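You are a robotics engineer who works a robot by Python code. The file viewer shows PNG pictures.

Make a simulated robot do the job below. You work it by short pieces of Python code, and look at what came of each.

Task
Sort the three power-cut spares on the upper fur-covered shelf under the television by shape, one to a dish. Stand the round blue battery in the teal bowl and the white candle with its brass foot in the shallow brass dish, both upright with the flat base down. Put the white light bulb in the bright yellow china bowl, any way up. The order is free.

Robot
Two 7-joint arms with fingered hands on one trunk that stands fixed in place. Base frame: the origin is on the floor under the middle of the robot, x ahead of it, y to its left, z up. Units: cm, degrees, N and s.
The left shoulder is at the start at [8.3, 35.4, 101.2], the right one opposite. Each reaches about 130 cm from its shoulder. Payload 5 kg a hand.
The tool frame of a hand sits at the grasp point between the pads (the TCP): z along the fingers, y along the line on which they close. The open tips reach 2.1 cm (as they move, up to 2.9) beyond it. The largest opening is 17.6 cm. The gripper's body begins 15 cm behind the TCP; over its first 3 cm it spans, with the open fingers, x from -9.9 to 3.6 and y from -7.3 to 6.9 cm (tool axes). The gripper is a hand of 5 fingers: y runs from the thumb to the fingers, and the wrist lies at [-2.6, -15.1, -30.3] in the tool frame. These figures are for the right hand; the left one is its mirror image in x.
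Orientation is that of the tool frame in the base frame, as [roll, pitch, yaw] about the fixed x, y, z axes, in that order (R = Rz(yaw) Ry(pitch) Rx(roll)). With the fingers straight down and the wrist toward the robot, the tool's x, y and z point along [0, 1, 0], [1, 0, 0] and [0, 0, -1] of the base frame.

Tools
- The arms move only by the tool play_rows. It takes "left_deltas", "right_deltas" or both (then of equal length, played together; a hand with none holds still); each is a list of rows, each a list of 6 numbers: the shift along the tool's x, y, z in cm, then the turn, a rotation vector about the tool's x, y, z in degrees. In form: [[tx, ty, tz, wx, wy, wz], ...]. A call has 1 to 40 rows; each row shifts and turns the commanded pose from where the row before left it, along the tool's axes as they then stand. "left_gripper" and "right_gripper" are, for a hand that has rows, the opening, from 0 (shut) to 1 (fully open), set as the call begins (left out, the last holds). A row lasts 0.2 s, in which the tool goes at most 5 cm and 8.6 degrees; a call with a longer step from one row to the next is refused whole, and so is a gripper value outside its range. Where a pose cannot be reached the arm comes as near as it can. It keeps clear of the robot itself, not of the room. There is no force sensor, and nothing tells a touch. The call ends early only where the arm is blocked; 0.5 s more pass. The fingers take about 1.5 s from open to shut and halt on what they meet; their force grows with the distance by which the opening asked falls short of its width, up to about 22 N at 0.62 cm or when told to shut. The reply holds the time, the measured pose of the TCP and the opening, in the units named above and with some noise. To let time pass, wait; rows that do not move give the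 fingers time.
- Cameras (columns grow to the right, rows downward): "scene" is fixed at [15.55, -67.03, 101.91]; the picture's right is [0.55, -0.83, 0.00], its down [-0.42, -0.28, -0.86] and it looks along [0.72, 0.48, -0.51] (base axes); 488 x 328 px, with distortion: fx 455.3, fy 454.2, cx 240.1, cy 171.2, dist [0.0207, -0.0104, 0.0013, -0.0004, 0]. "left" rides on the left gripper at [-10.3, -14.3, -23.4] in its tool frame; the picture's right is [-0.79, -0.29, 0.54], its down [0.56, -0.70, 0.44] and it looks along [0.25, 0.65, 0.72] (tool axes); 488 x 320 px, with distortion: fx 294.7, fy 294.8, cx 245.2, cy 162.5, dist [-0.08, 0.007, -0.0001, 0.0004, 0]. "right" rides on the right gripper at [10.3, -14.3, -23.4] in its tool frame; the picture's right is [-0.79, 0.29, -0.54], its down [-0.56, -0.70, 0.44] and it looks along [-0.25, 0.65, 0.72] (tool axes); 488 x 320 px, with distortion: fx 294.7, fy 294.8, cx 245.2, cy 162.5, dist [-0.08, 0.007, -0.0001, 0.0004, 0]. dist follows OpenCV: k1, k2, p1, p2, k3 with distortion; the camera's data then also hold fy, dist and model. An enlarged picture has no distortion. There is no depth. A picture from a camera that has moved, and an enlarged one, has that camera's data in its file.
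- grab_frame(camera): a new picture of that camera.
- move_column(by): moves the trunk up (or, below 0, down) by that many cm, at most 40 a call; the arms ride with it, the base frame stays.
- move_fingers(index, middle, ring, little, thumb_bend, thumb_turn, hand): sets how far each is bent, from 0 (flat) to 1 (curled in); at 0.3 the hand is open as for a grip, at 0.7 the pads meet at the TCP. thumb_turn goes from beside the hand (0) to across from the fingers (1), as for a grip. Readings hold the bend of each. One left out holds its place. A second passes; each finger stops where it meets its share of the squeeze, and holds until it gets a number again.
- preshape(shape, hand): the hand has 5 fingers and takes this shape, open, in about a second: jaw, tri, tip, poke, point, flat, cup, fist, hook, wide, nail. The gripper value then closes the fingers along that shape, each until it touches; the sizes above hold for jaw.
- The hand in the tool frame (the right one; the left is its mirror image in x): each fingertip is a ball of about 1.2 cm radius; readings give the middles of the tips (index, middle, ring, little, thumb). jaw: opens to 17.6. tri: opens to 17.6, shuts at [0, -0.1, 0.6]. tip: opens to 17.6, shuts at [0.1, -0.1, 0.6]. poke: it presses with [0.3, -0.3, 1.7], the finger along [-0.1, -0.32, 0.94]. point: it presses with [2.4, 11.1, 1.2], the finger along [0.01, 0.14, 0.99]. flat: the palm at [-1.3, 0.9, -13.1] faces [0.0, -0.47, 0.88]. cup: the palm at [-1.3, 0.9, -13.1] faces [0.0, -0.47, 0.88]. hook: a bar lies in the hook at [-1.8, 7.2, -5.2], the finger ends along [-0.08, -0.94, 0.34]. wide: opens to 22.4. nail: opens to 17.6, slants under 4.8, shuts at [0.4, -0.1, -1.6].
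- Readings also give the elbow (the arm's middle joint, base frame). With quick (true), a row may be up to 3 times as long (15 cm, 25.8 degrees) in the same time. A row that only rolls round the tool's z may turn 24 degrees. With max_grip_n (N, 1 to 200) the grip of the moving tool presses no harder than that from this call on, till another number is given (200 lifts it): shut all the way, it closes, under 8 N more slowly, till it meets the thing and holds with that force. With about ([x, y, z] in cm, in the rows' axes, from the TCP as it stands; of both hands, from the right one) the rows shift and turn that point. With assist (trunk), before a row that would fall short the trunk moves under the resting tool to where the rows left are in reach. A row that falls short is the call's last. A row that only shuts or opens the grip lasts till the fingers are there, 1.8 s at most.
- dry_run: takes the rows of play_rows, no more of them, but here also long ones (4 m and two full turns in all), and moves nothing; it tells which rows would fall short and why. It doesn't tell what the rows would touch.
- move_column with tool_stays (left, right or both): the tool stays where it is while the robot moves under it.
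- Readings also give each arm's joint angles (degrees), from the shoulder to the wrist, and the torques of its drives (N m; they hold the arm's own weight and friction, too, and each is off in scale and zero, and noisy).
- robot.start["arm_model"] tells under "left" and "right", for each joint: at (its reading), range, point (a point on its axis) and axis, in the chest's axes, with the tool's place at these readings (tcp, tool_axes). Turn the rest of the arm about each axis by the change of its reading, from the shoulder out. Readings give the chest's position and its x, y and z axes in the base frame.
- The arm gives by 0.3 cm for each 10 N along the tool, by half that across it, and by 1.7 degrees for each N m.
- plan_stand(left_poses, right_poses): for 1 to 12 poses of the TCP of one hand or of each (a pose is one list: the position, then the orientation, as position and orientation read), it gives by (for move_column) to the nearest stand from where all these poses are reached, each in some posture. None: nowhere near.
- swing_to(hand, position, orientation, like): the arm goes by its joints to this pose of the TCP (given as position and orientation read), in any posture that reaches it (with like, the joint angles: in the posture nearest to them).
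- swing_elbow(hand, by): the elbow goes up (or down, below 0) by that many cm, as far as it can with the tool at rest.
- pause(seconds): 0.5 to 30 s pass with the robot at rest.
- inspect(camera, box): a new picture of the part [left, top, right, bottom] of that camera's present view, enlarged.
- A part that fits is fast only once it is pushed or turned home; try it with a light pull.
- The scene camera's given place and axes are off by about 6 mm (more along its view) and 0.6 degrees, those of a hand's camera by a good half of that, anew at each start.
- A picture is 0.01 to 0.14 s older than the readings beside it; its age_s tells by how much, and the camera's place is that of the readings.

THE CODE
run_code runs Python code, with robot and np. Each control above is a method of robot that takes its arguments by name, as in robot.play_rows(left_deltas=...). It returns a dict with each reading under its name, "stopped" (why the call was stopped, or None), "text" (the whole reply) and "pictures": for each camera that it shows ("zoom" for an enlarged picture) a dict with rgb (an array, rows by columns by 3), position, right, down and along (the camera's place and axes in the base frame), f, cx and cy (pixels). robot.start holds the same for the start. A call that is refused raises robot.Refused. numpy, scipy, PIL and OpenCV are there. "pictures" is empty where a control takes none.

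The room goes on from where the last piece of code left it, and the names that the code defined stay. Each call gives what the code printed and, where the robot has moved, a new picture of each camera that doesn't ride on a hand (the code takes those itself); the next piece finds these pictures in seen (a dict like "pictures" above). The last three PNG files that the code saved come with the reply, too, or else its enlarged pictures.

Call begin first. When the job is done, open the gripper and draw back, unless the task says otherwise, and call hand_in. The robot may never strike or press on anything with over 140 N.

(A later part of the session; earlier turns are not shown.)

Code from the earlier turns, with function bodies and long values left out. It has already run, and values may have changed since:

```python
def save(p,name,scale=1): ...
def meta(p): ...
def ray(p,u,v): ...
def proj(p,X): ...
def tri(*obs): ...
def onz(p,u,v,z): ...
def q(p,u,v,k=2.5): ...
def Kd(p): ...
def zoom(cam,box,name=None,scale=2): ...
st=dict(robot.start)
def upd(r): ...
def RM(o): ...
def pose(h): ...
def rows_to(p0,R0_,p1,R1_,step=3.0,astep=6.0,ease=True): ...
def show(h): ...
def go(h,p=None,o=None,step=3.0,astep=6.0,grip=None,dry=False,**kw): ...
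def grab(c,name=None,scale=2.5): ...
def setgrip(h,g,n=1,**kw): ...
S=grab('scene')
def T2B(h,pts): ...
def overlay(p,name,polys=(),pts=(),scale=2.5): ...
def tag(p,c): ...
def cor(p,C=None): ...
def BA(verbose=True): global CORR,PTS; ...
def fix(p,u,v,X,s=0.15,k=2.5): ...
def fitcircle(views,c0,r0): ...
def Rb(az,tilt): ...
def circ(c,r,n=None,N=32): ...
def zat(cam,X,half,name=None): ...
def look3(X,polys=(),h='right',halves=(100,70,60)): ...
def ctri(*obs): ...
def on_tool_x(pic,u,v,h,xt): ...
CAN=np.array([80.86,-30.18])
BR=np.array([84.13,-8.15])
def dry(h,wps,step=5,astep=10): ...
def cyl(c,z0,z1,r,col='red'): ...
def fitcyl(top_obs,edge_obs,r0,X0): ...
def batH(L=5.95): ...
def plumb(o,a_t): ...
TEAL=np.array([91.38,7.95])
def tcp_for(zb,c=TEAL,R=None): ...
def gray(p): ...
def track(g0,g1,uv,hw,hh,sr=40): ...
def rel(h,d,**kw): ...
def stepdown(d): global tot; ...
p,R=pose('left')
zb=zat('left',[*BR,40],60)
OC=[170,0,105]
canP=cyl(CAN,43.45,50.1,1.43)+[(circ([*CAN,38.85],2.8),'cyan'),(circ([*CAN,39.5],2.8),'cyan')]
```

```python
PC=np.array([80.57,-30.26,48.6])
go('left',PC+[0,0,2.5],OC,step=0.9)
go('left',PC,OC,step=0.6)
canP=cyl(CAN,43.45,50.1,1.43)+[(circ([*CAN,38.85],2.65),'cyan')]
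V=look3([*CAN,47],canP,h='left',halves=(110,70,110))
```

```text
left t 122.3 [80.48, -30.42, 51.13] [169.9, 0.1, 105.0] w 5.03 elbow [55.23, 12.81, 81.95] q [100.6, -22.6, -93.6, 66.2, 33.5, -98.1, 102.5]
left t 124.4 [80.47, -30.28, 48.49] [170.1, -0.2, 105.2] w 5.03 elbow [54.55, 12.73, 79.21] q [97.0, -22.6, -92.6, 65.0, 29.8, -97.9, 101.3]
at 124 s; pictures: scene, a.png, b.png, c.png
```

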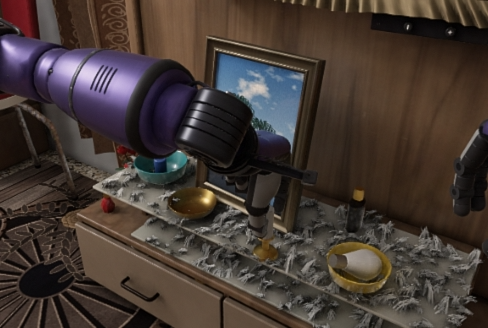

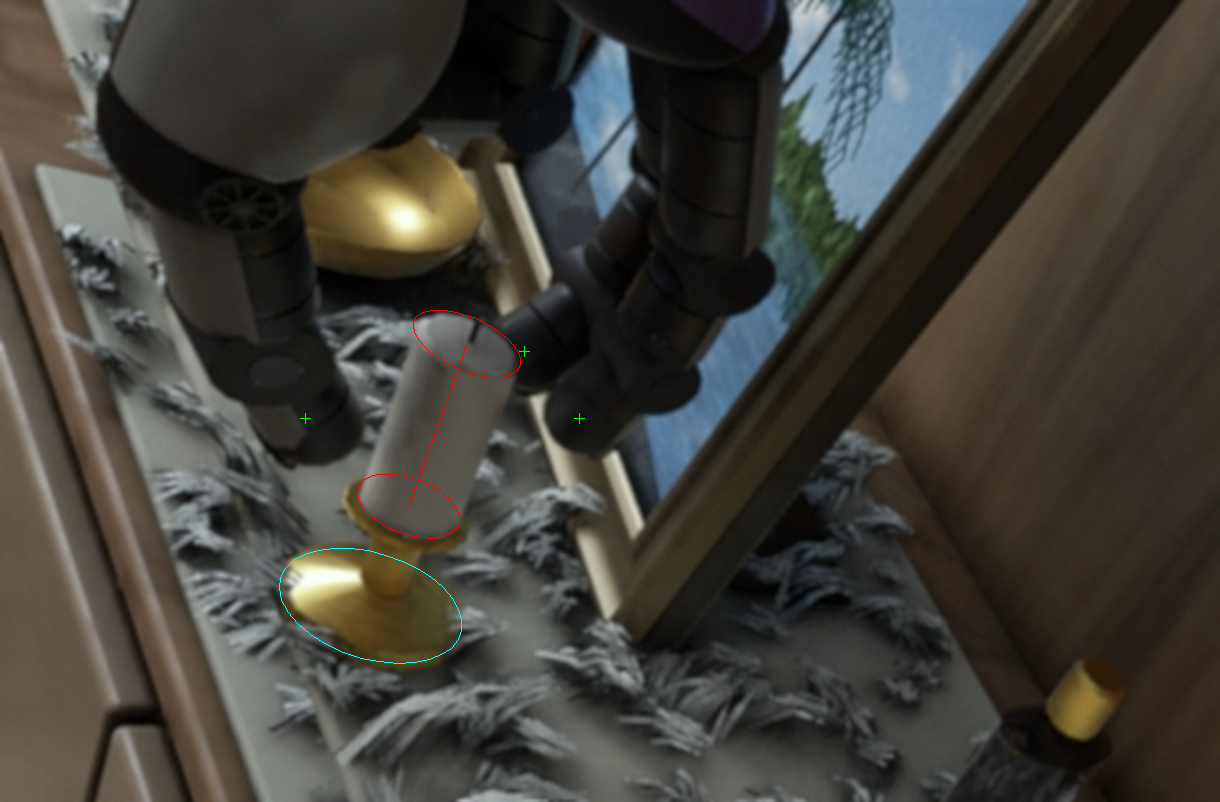

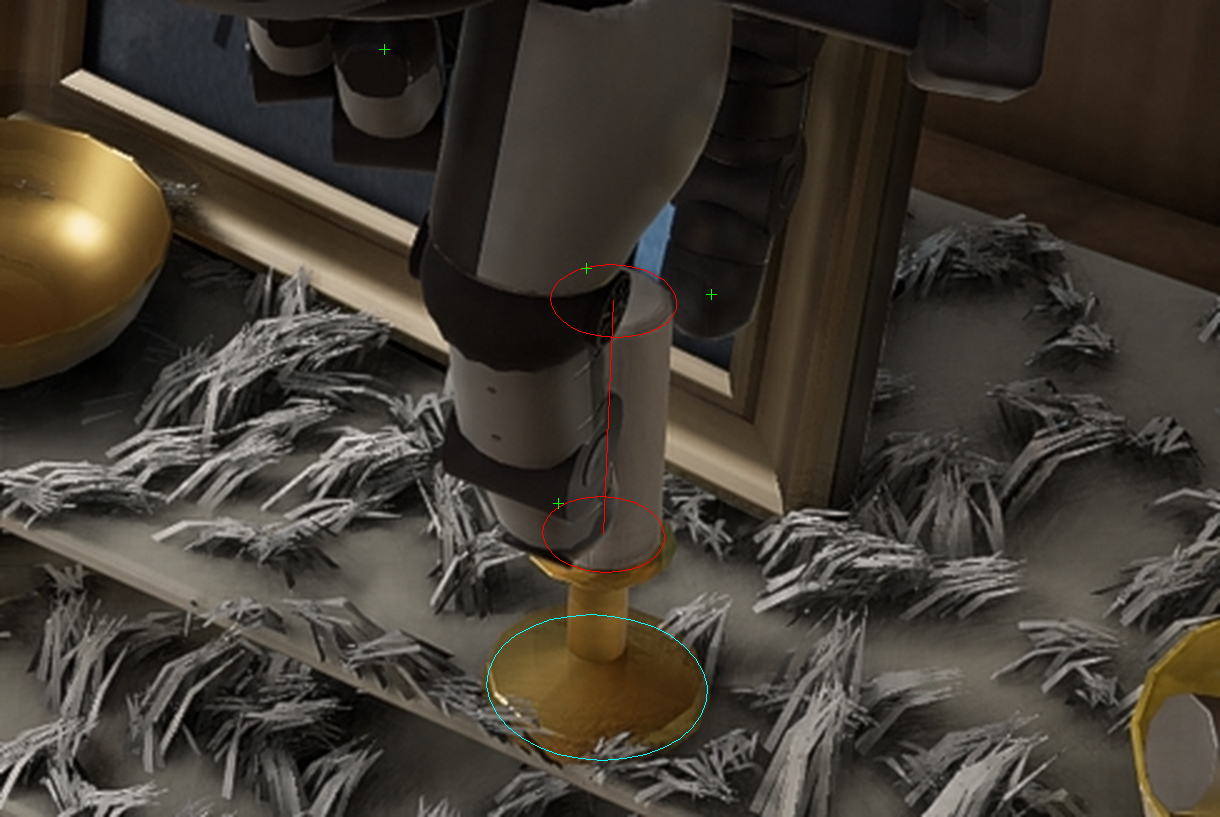

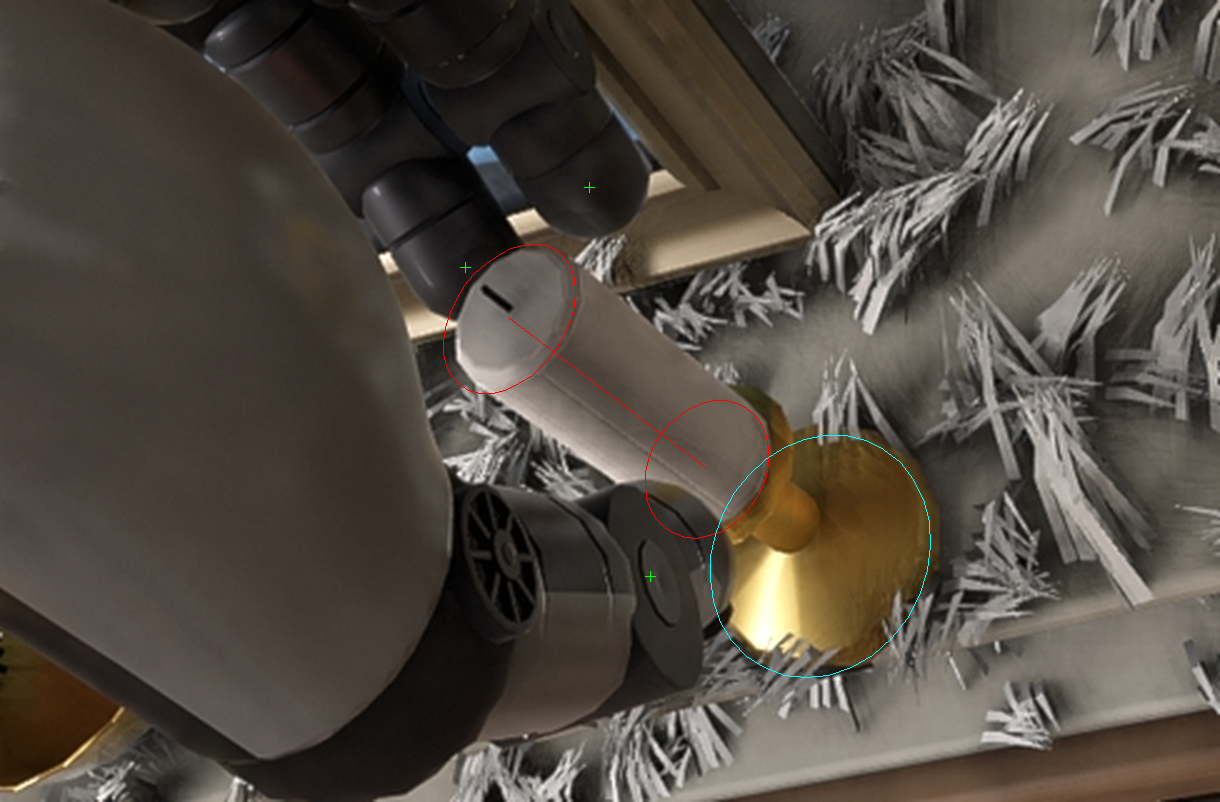

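```python
setgrip('left',0.0,n=1,max_grip_n=7)
upd(robot.pause(seconds=0.8));show('left');print(st['left_fingertips'],st['left_bend'])
zc=zat('left',[*CAN,47],110);overlay(cor(zc),'c.png',canP)
p,R=pose('left')
if 1.2<st['left_grip_width']<3.3:
    go('left',p+[0,0,1.6],None,step=0.4);print(st['left_fingertips'])
dd=pose('left')[0]-p
V=look3([*CAN,46],[(P+dd,c) for P,c in canP],h='left',halves=(110,70,0))
```

```text
left g 0.0 w 1.74 bend [0.66, 0.67, 0.98, 0.99, 0.65, 1.0] tips [[-1.5, 1.97, 0.72], [1.45, 1.93, 0.71], [4.32, -1.2, -10.47], [6.31, -1.24, -11.65], [-0.03, -2.44, 0.48]]
left t 127.3 [80.49, -30.28, 48.51] [170.0, -0.2, 105.2] w 1.82 elbow [54.55, 12.73, 79.21] q [97.0, -22.6, -92.6, 65.1, 29.7, -97.9, 101.3]
[[-1.5, 1.97, 0.72], [1.45, 1.93, 0.71], [4.41, -1.08, -11.43], [6.5, -1.01, -12.3], [-0.03, -2.44, 0.48]] [0.66, 0.67, 1.0, 1.0, 0.65, 1.0]
left t 129.4 [80.62, -30.2, 50.05] [170.0, -0.1, 105.1] w 1.77 elbow [54.88, 13.03, 80.04] q [97.8, -22.4, -91.5, 65.7, 29.9, -98.8, 100.7]
[[-1.5, 1.97, 0.72], [1.45, 1.93, 0.71], [4.39, -0.83, -11.4], [6.5, -1.01, -12.3], [-0.03, -2.44, 0.48]]
at 129 s; pictures: scene, c.png, a.png, b.png
```

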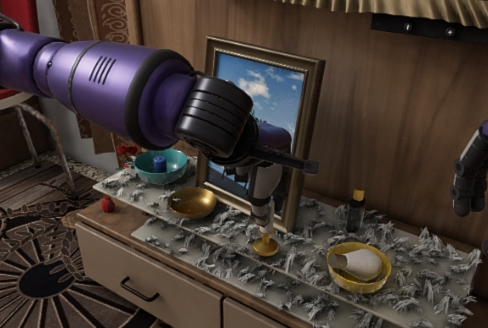

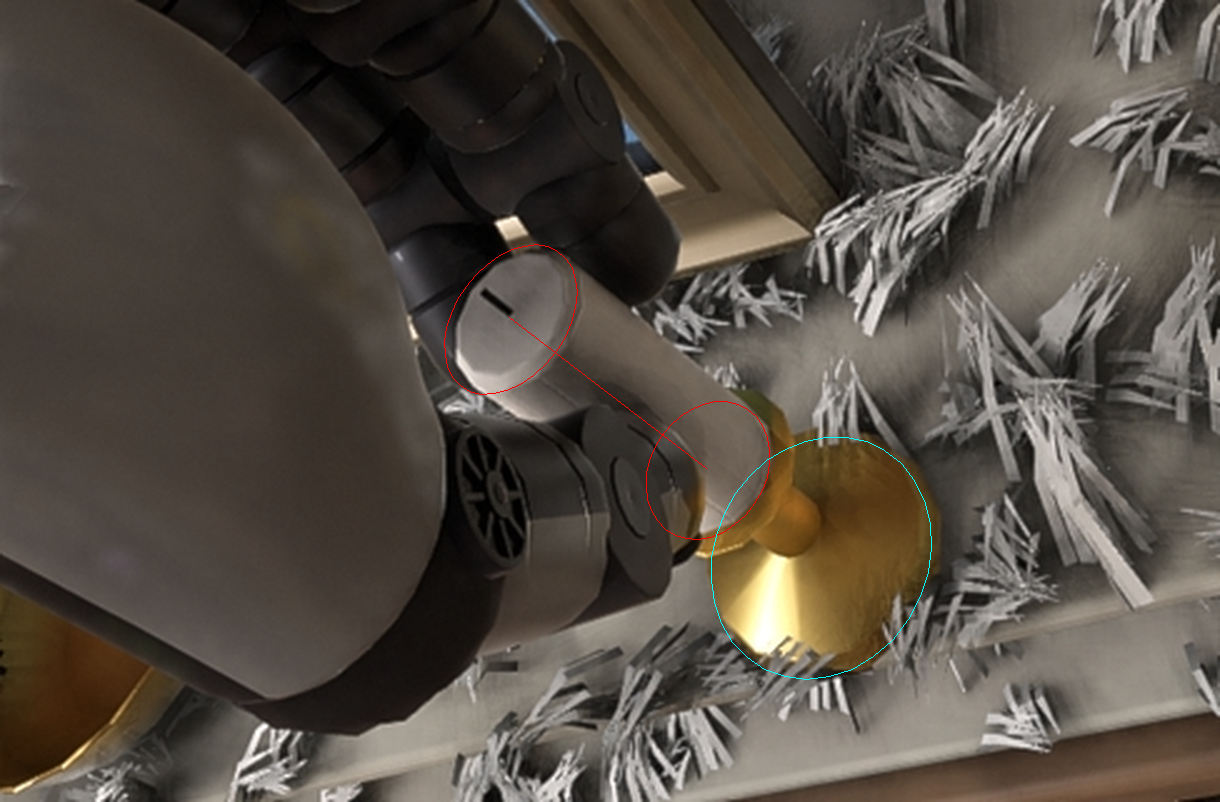

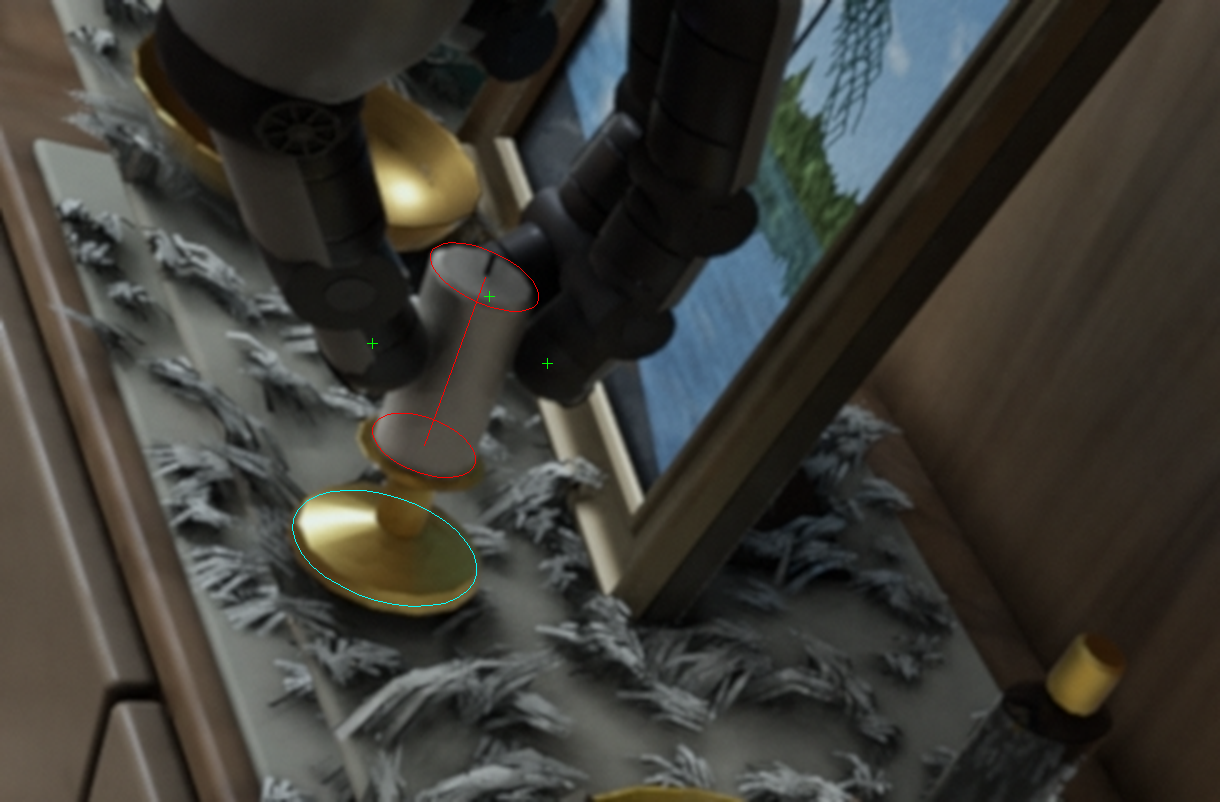

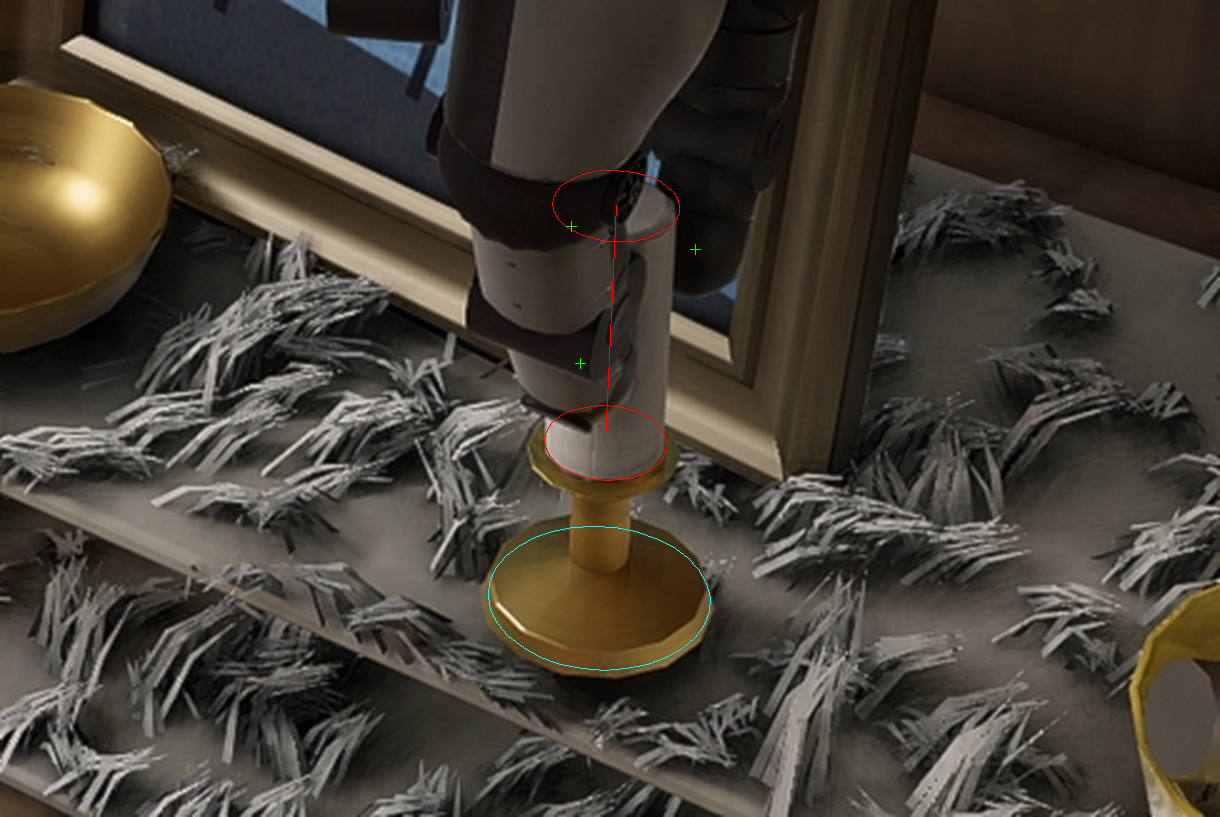

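```python
p,R=pose('left')
top_t=R.inv().apply(np.array([*CAN,50.28])+dd-[0,0,0.1]-p);ac_t=R.inv().apply([0,0,1.]);print(top_t,ac_t)
OD=[170,0,116]
go('left',[80,-29.5,54.5],OC,step=1.0)
go('left',[80.3,-12,54.5],OD,step=1.6,astep=3)
BR=np.array([84.0,-8.1])
foot_t=top_t-11.45*ac_t
def tcp_c(zb,c,R): return np.array([*c,zb])-R.apply(foot_t)
go('left',tcp_c(43.5,BR,RM(OD)),OD,step=1.0)
def canH():
    T=T2B('left',[top_t])[0];a=pose('left')[1].apply(ac_t)
    return [(circ(T-0.18*a,1.43,a),'red'),(circ(T-6.83*a,1.43,a),'red'),(circ(T-11.45*a,2.72,a),'red'),(np.array([T,T-11.45*a]),'red')]
dishP=[(circ([*BR,41.88],5.72),'cyan'),(circ([*BR,39.0],2.85),'cyan')]
print(st['left_fingertips'])
V=look3([*BR,46],canH()+dishP,h='left',halves=(80,70,120))
```

```text
[ 0.00307529  0.66744448 -1.5780711 ] [ 0.00174533  0.17364791 -0.98480625]
left t 131.3 [79.97, -29.38, 54.55] [170.1, -0.1, 105.1] w 1.77 elbow [55.59, 14.0, 81.93] q [100.5, -21.1, -89.1, 69.6, 31.5, -102.2, 100.1]
left t 134.6 [80.32, -12.17, 54.51] [170.0, 0.1, 115.8] w 1.63 elbow [59.93, 27.68, 82.48] q [101.8, -4.6, -90.4, 89.9, 36.3, -111.9, 111.5]
left t 136.8 [83.72, -8.11, 53.34] [169.9, -0.1, 116.2] w 1.63 elbow [60.48, 31.38, 82.14] q [101.8, -0.4, -90.9, 90.3, 35.6, -109.0, 109.7]
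[[-1.58, 1.95, 0.72], [1.45, 1.93, 0.71], [4.36, -0.77, -11.46], [6.53, -1.02, -12.4], [-0.1, -2.46, 0.63]]
at 137 s; pictures: scene, a.png, b.png, c.png
```

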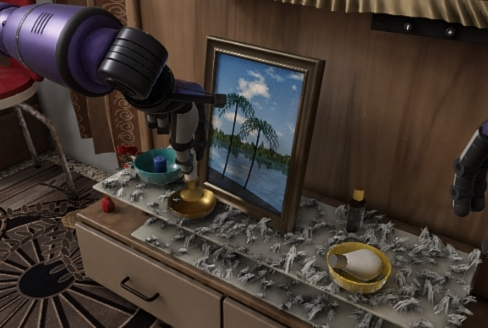

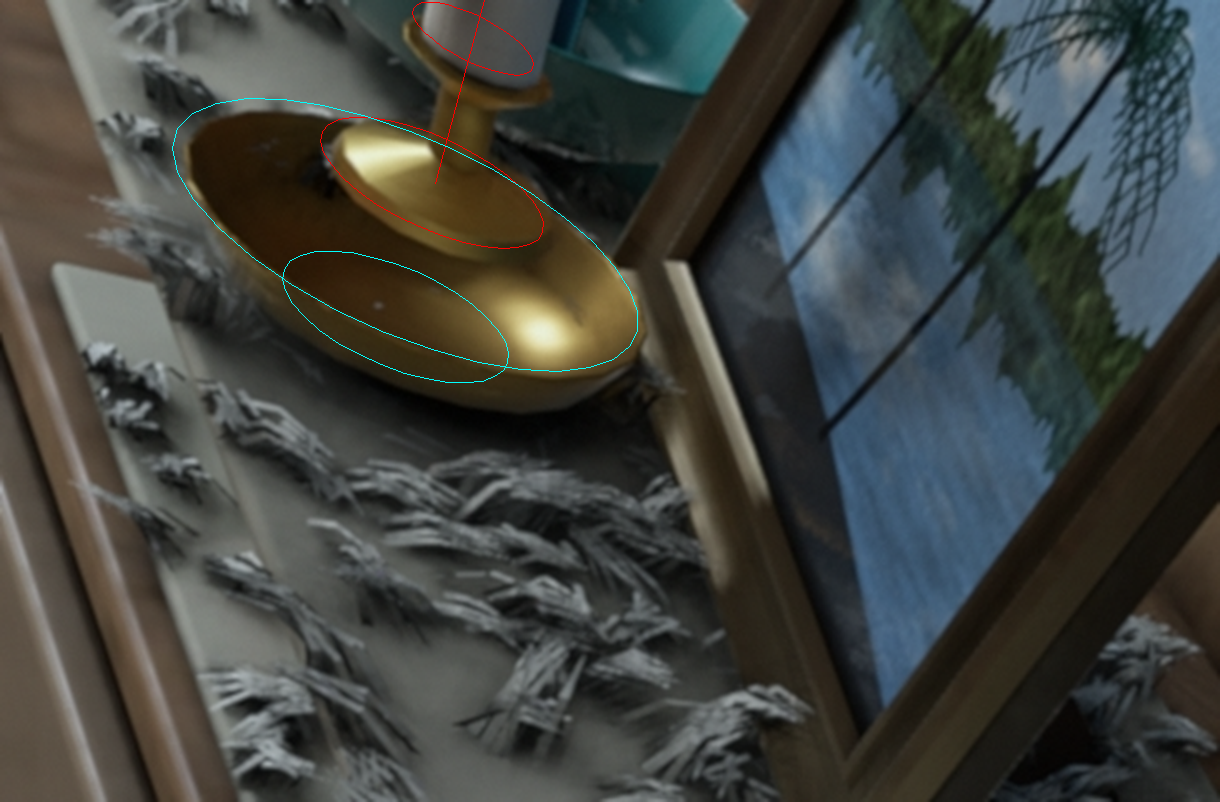

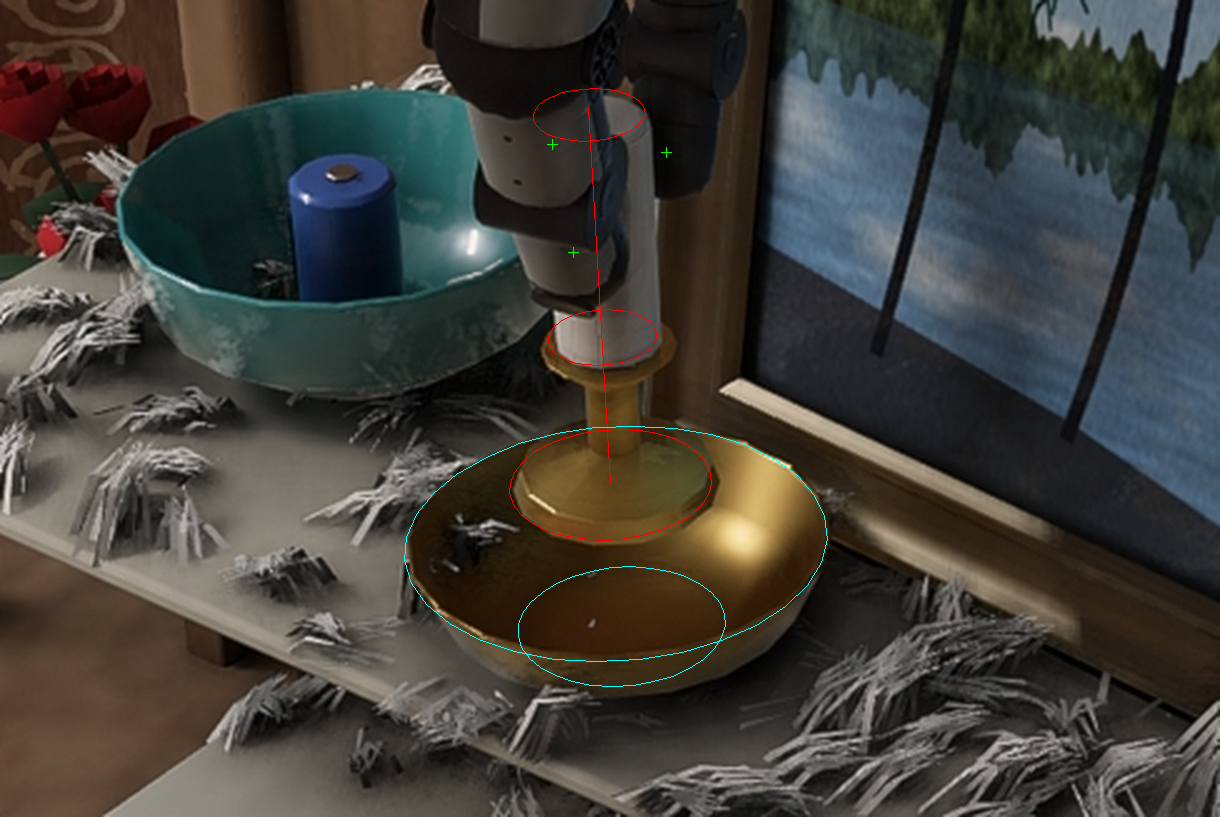

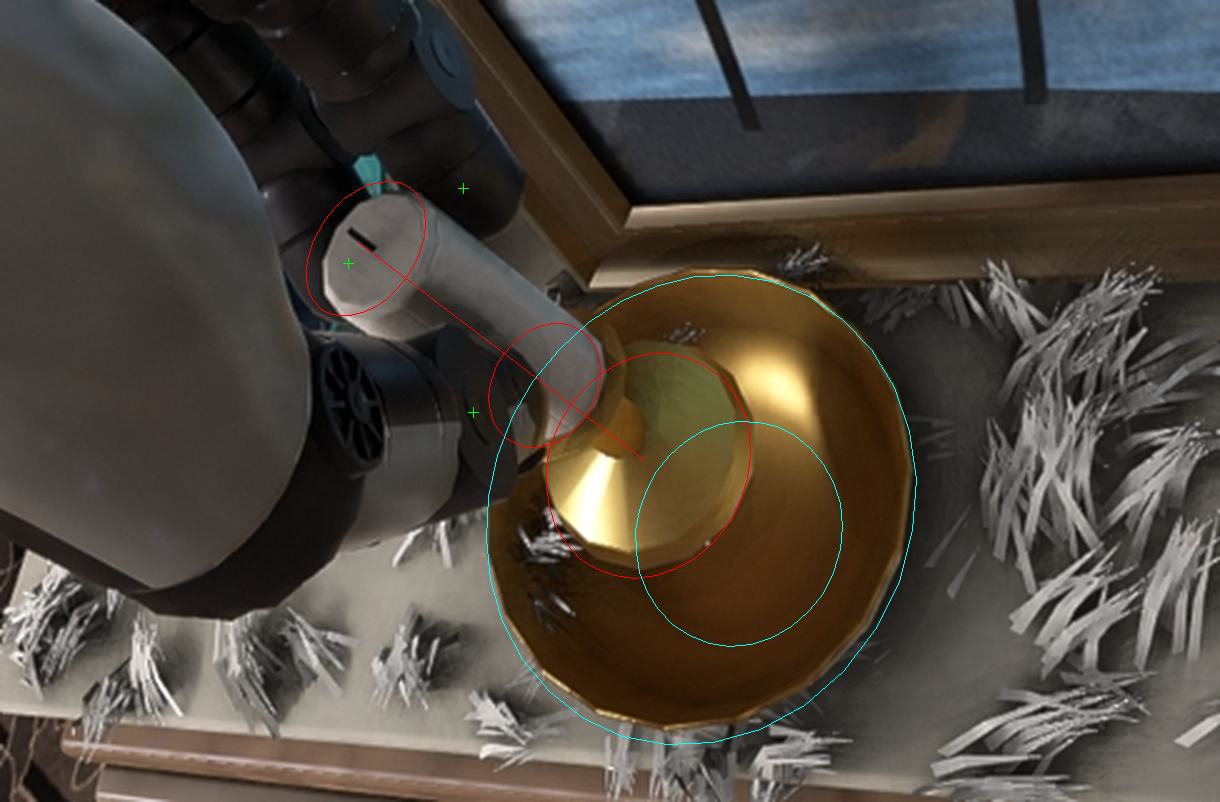

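```python
go('left',tcp_c(40.0,BR+[0.08,0.03],RM(OD)),OD,step=0.7)
BR2=np.array([84.13,-8.12]);dishP=[(circ([*BR2,41.88],5.68),'cyan'),(circ([*BR2,39.0],2.85),'cyan')]
V=look3([*BR,42],canH()+dishP,h='left',halves=(50,45,75))
```

```text
left t 138.9 [83.76, -8.2, 49.81] [169.9, -0.2, 116.3] w 1.84 elbow [60.09, 31.22, 80.19] q [99.8, -0.6, -92.7, 89.0, 33.8, -107.2, 110.6]
at 139 s; pictures: scene, a.png, b.png, c.png
```

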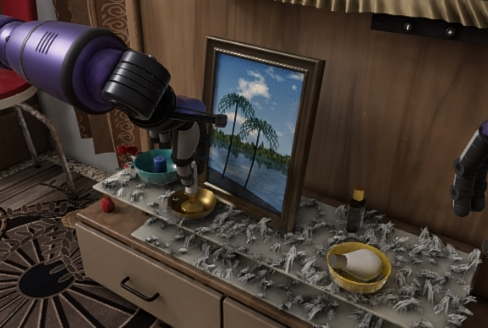

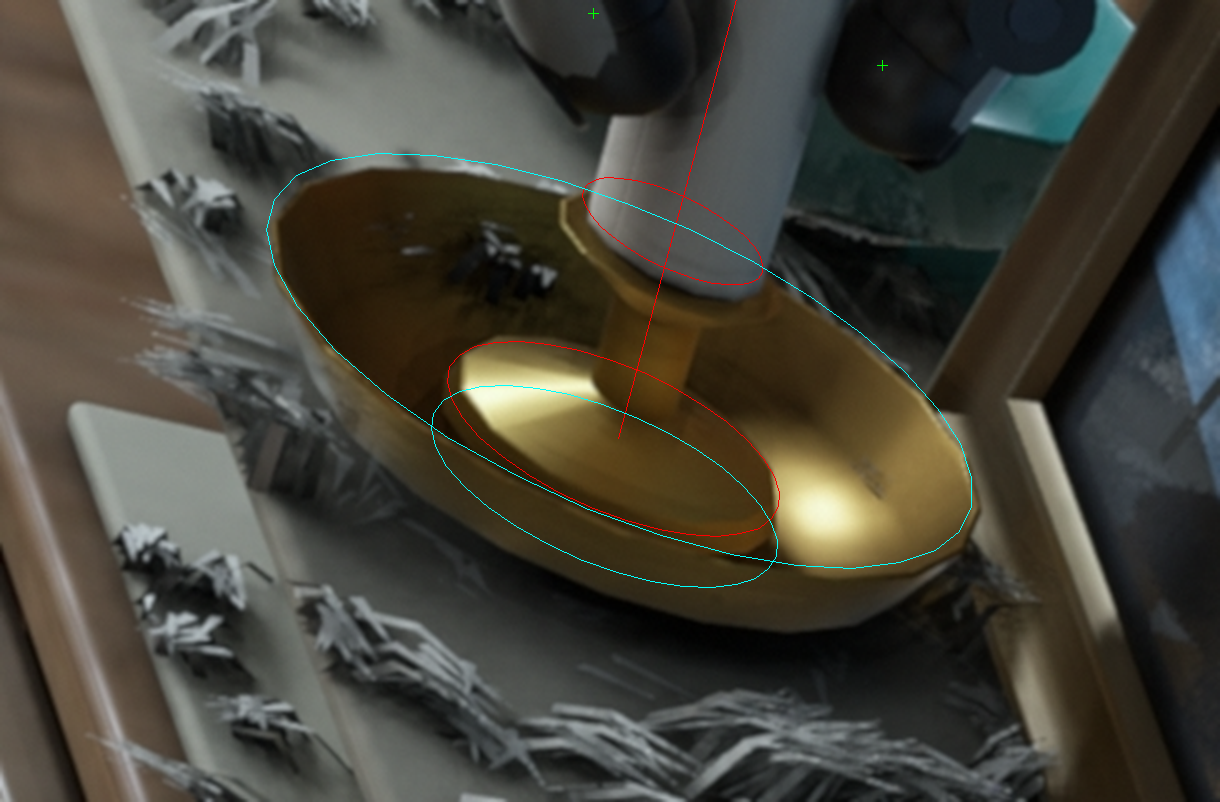

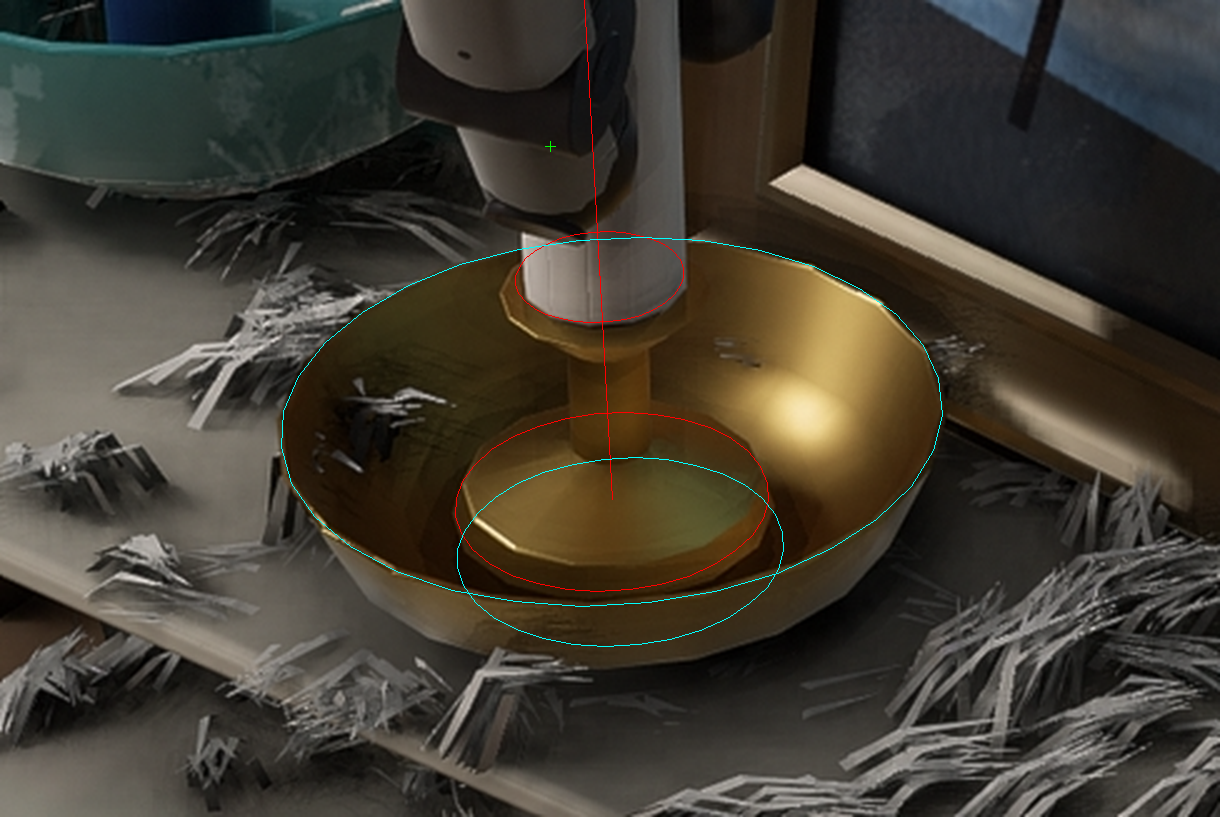

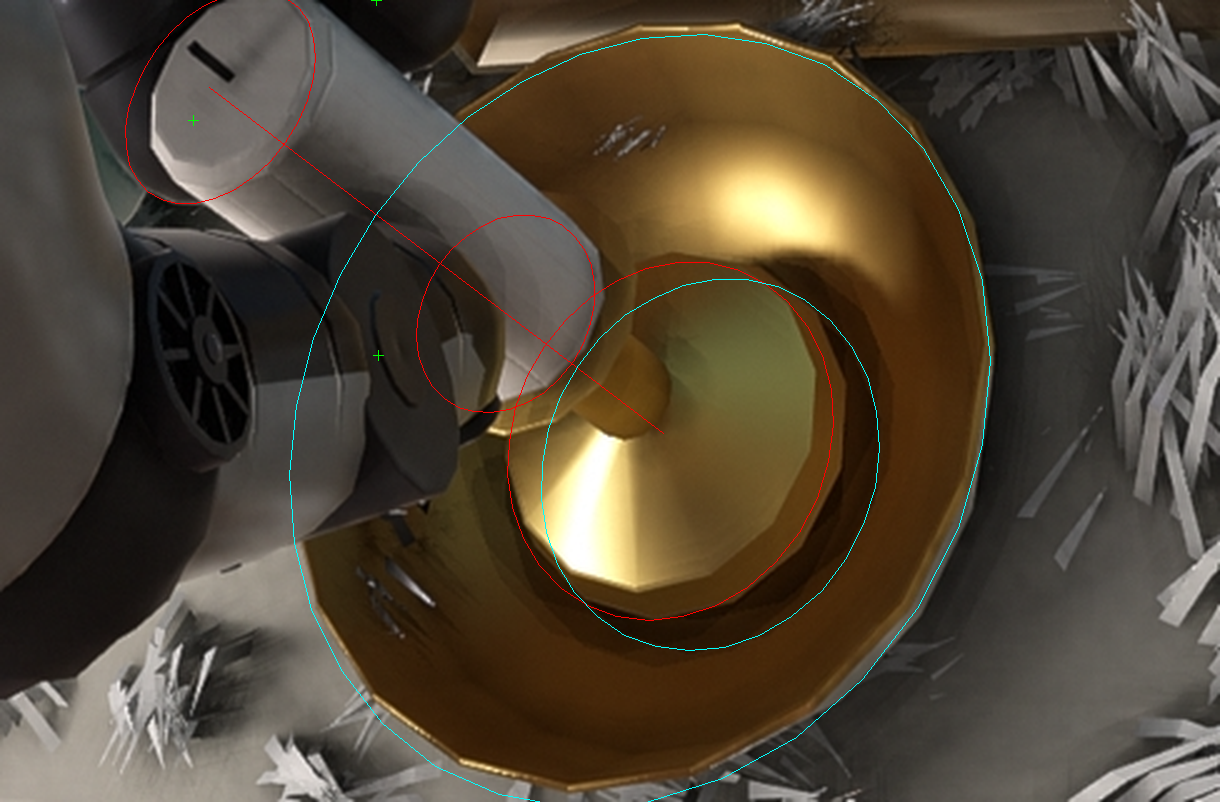

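```python
rel('left',[0.13,0.08,-0.2])
Fc=T2B('left',[foot_t])[0];print('foot',Fc)
c=proj(cor(S),Fc+[0,0,5])[0];boxS=[c[0]-48,c[1]-32,c[0]+48,c[1]+32]
p0=tag(zoom('scene',boxS),'scene');g0=gray(p0)
uvN=proj(cor(p0),Fc+[0,0,4.2])[0];ppc=(proj(cor(p0),Fc+[0,0,3.2])[0]-uvN)[1]
uvF=proj(cor(p0),T2B('left',[[0,-4.5,-1.3]])[0])[0]
tot=0
def stepdown(d):
    global tot
    rel('left',[0,0,-d]);tot+=d
    p1=tag(zoom('scene',boxS),'scene');g1=gray(p1)
    n,m=track(g0,g1,uvN+[0,4],26,9);f,m2=track(g0,g1,uvF,22,14)
    print('cmd',round(tot,2),'tcp',st['left_position'],'cup',(n/ppc).round(2),round(m,2),'thumb',(f/ppc).round(2),round(m2,2),'tq',st['left_joint torques'])
    return n[1]/ppc,f[1]/ppc,p1
for i in range(5):
    n,f,p1=stepdown(0.18)
    if f-n>0.08 or tot-n>0.22: break
save(p1,'b.png',2.5)
```

```text
foot [84.23126997 -7.98717486 39.81069901]
cmd 0.18 tcp [83.92, -8.24, 49.39] cup [0.07 0.11] 0.99 thumb [0.12 0.14] 0.98 tq [71.86, -8.44, 30.26, 10.15, -6.01, -3.02, 1.76]
cmd 0.36 tcp [83.82, -8.3, 49.14] cup [0.09 0.43] 0.99 thumb [0.12 0.47] 0.98 tq [75.03, -9.64, 33.4, 8.7, -5.94, -3.16, 1.77]
cmd 0.54 tcp [83.87, -8.2, 49.07] cup [0.15 0.49] 0.99 thumb [0.1 0.6] 0.98 tq [72.23, -8.01, 31.6, 8.63, -5.64, -2.86, 1.93]
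at 141 s; pictures: scene, b.png
```

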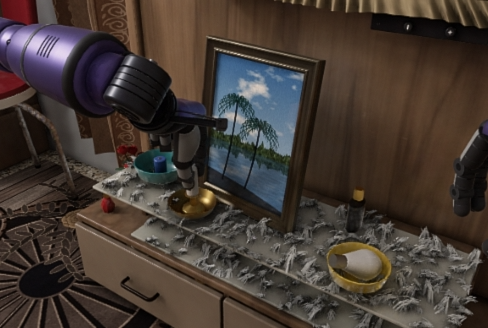

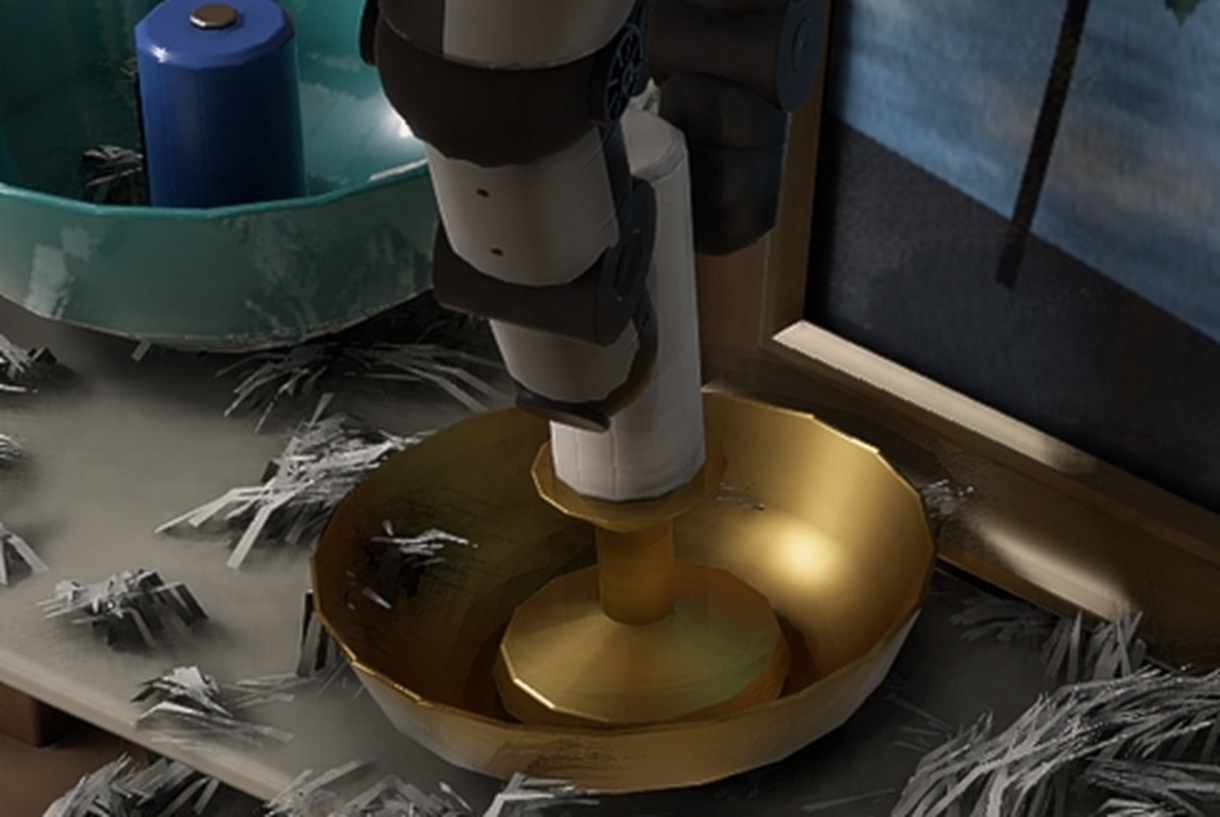

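```python
V=look3([*BR,43],canH()+dishP+[(np.array([[*BR2,39],[*BR2,51]]),'yellow')],h='left',halves=(55,45,85))
```

```text
at 141 s; pictures: a.png, b.png, c.png
```

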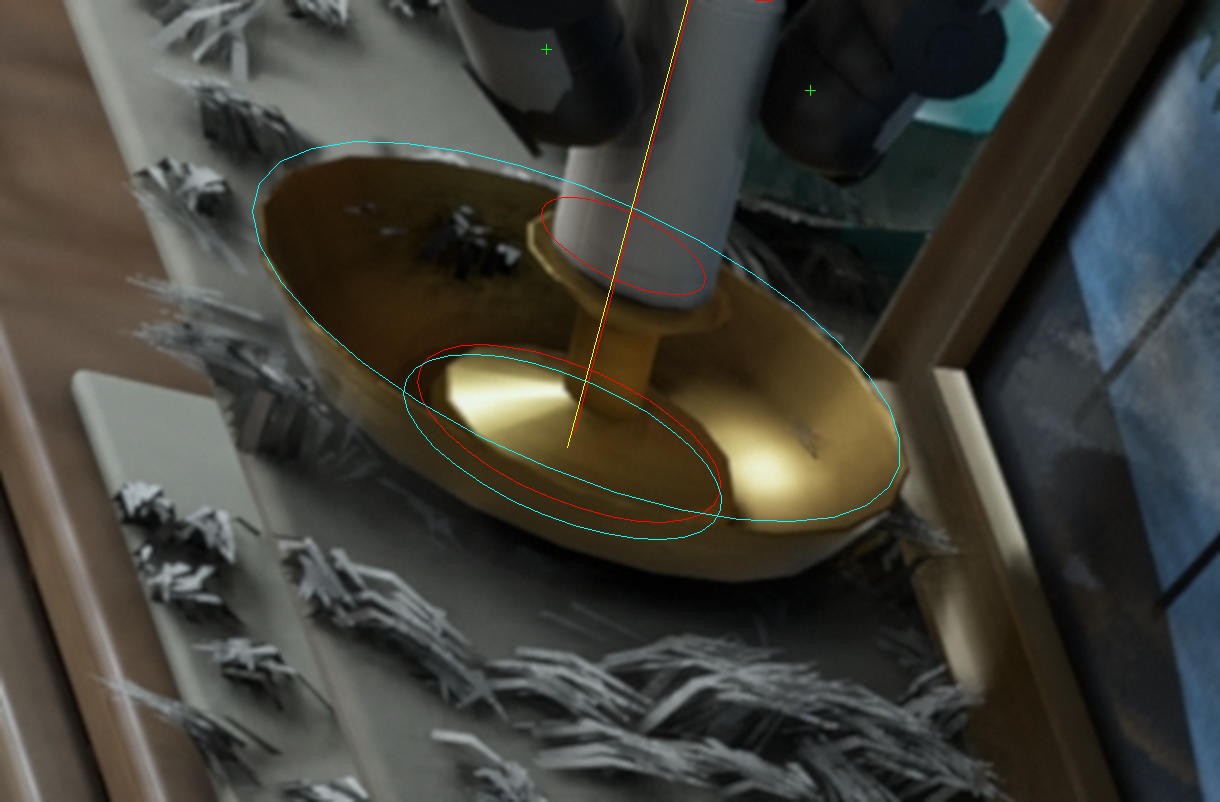

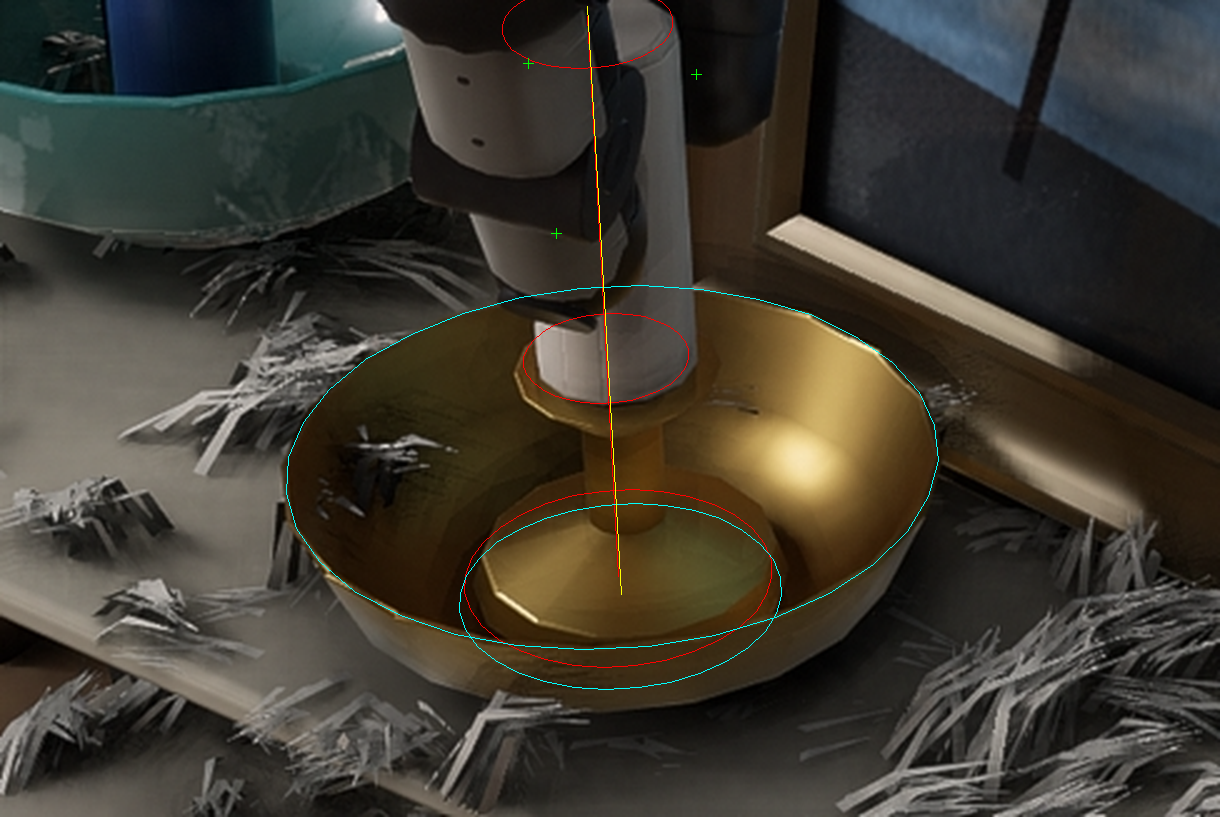

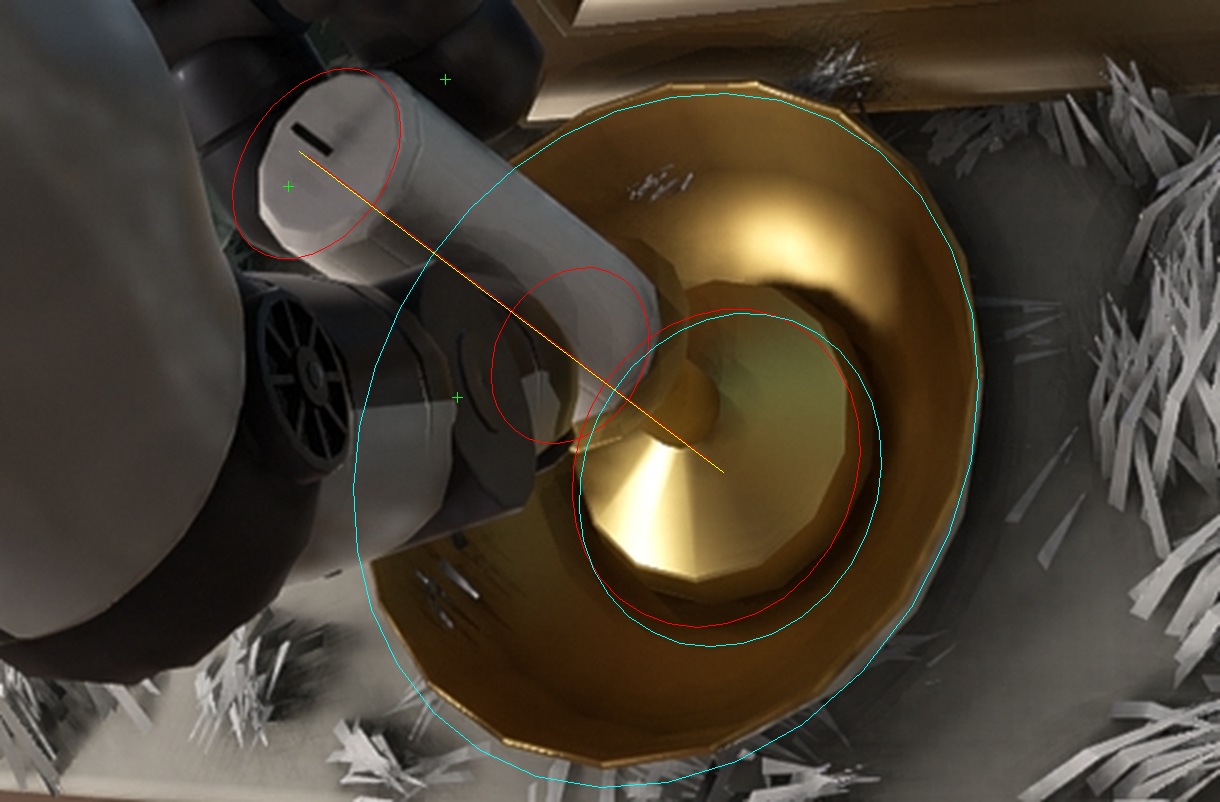

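```python
rel('left',[-0.13,0.06,0])
for i in range(2):
    n,f,p1=stepdown(0.15)
save(p1,'b.png',2.5)
zc=zat('left',[*BR,43],85);overlay(cor(zc),'c.png',canH()+dishP)
```

```text
cmd 0.69 tcp [83.65, -8.17, 49.0] cup [-0.03  0.57] 0.98 thumb [-0.07  0.68] 0.98 tq [69.3, -8.26, 31.12, 11.37, -4.98, -2.43, 1.81]
cmd 0.84 tcp [83.6, -8.16, 48.95] cup [-0.07  0.62] 0.98 thumb [-0.11  0.72] 0.98 tq [69.02, -9.73, 29.3, 10.15, -4.94, -2.97, 1.68]
at 143 s; pictures: scene, b.png, c.png
```

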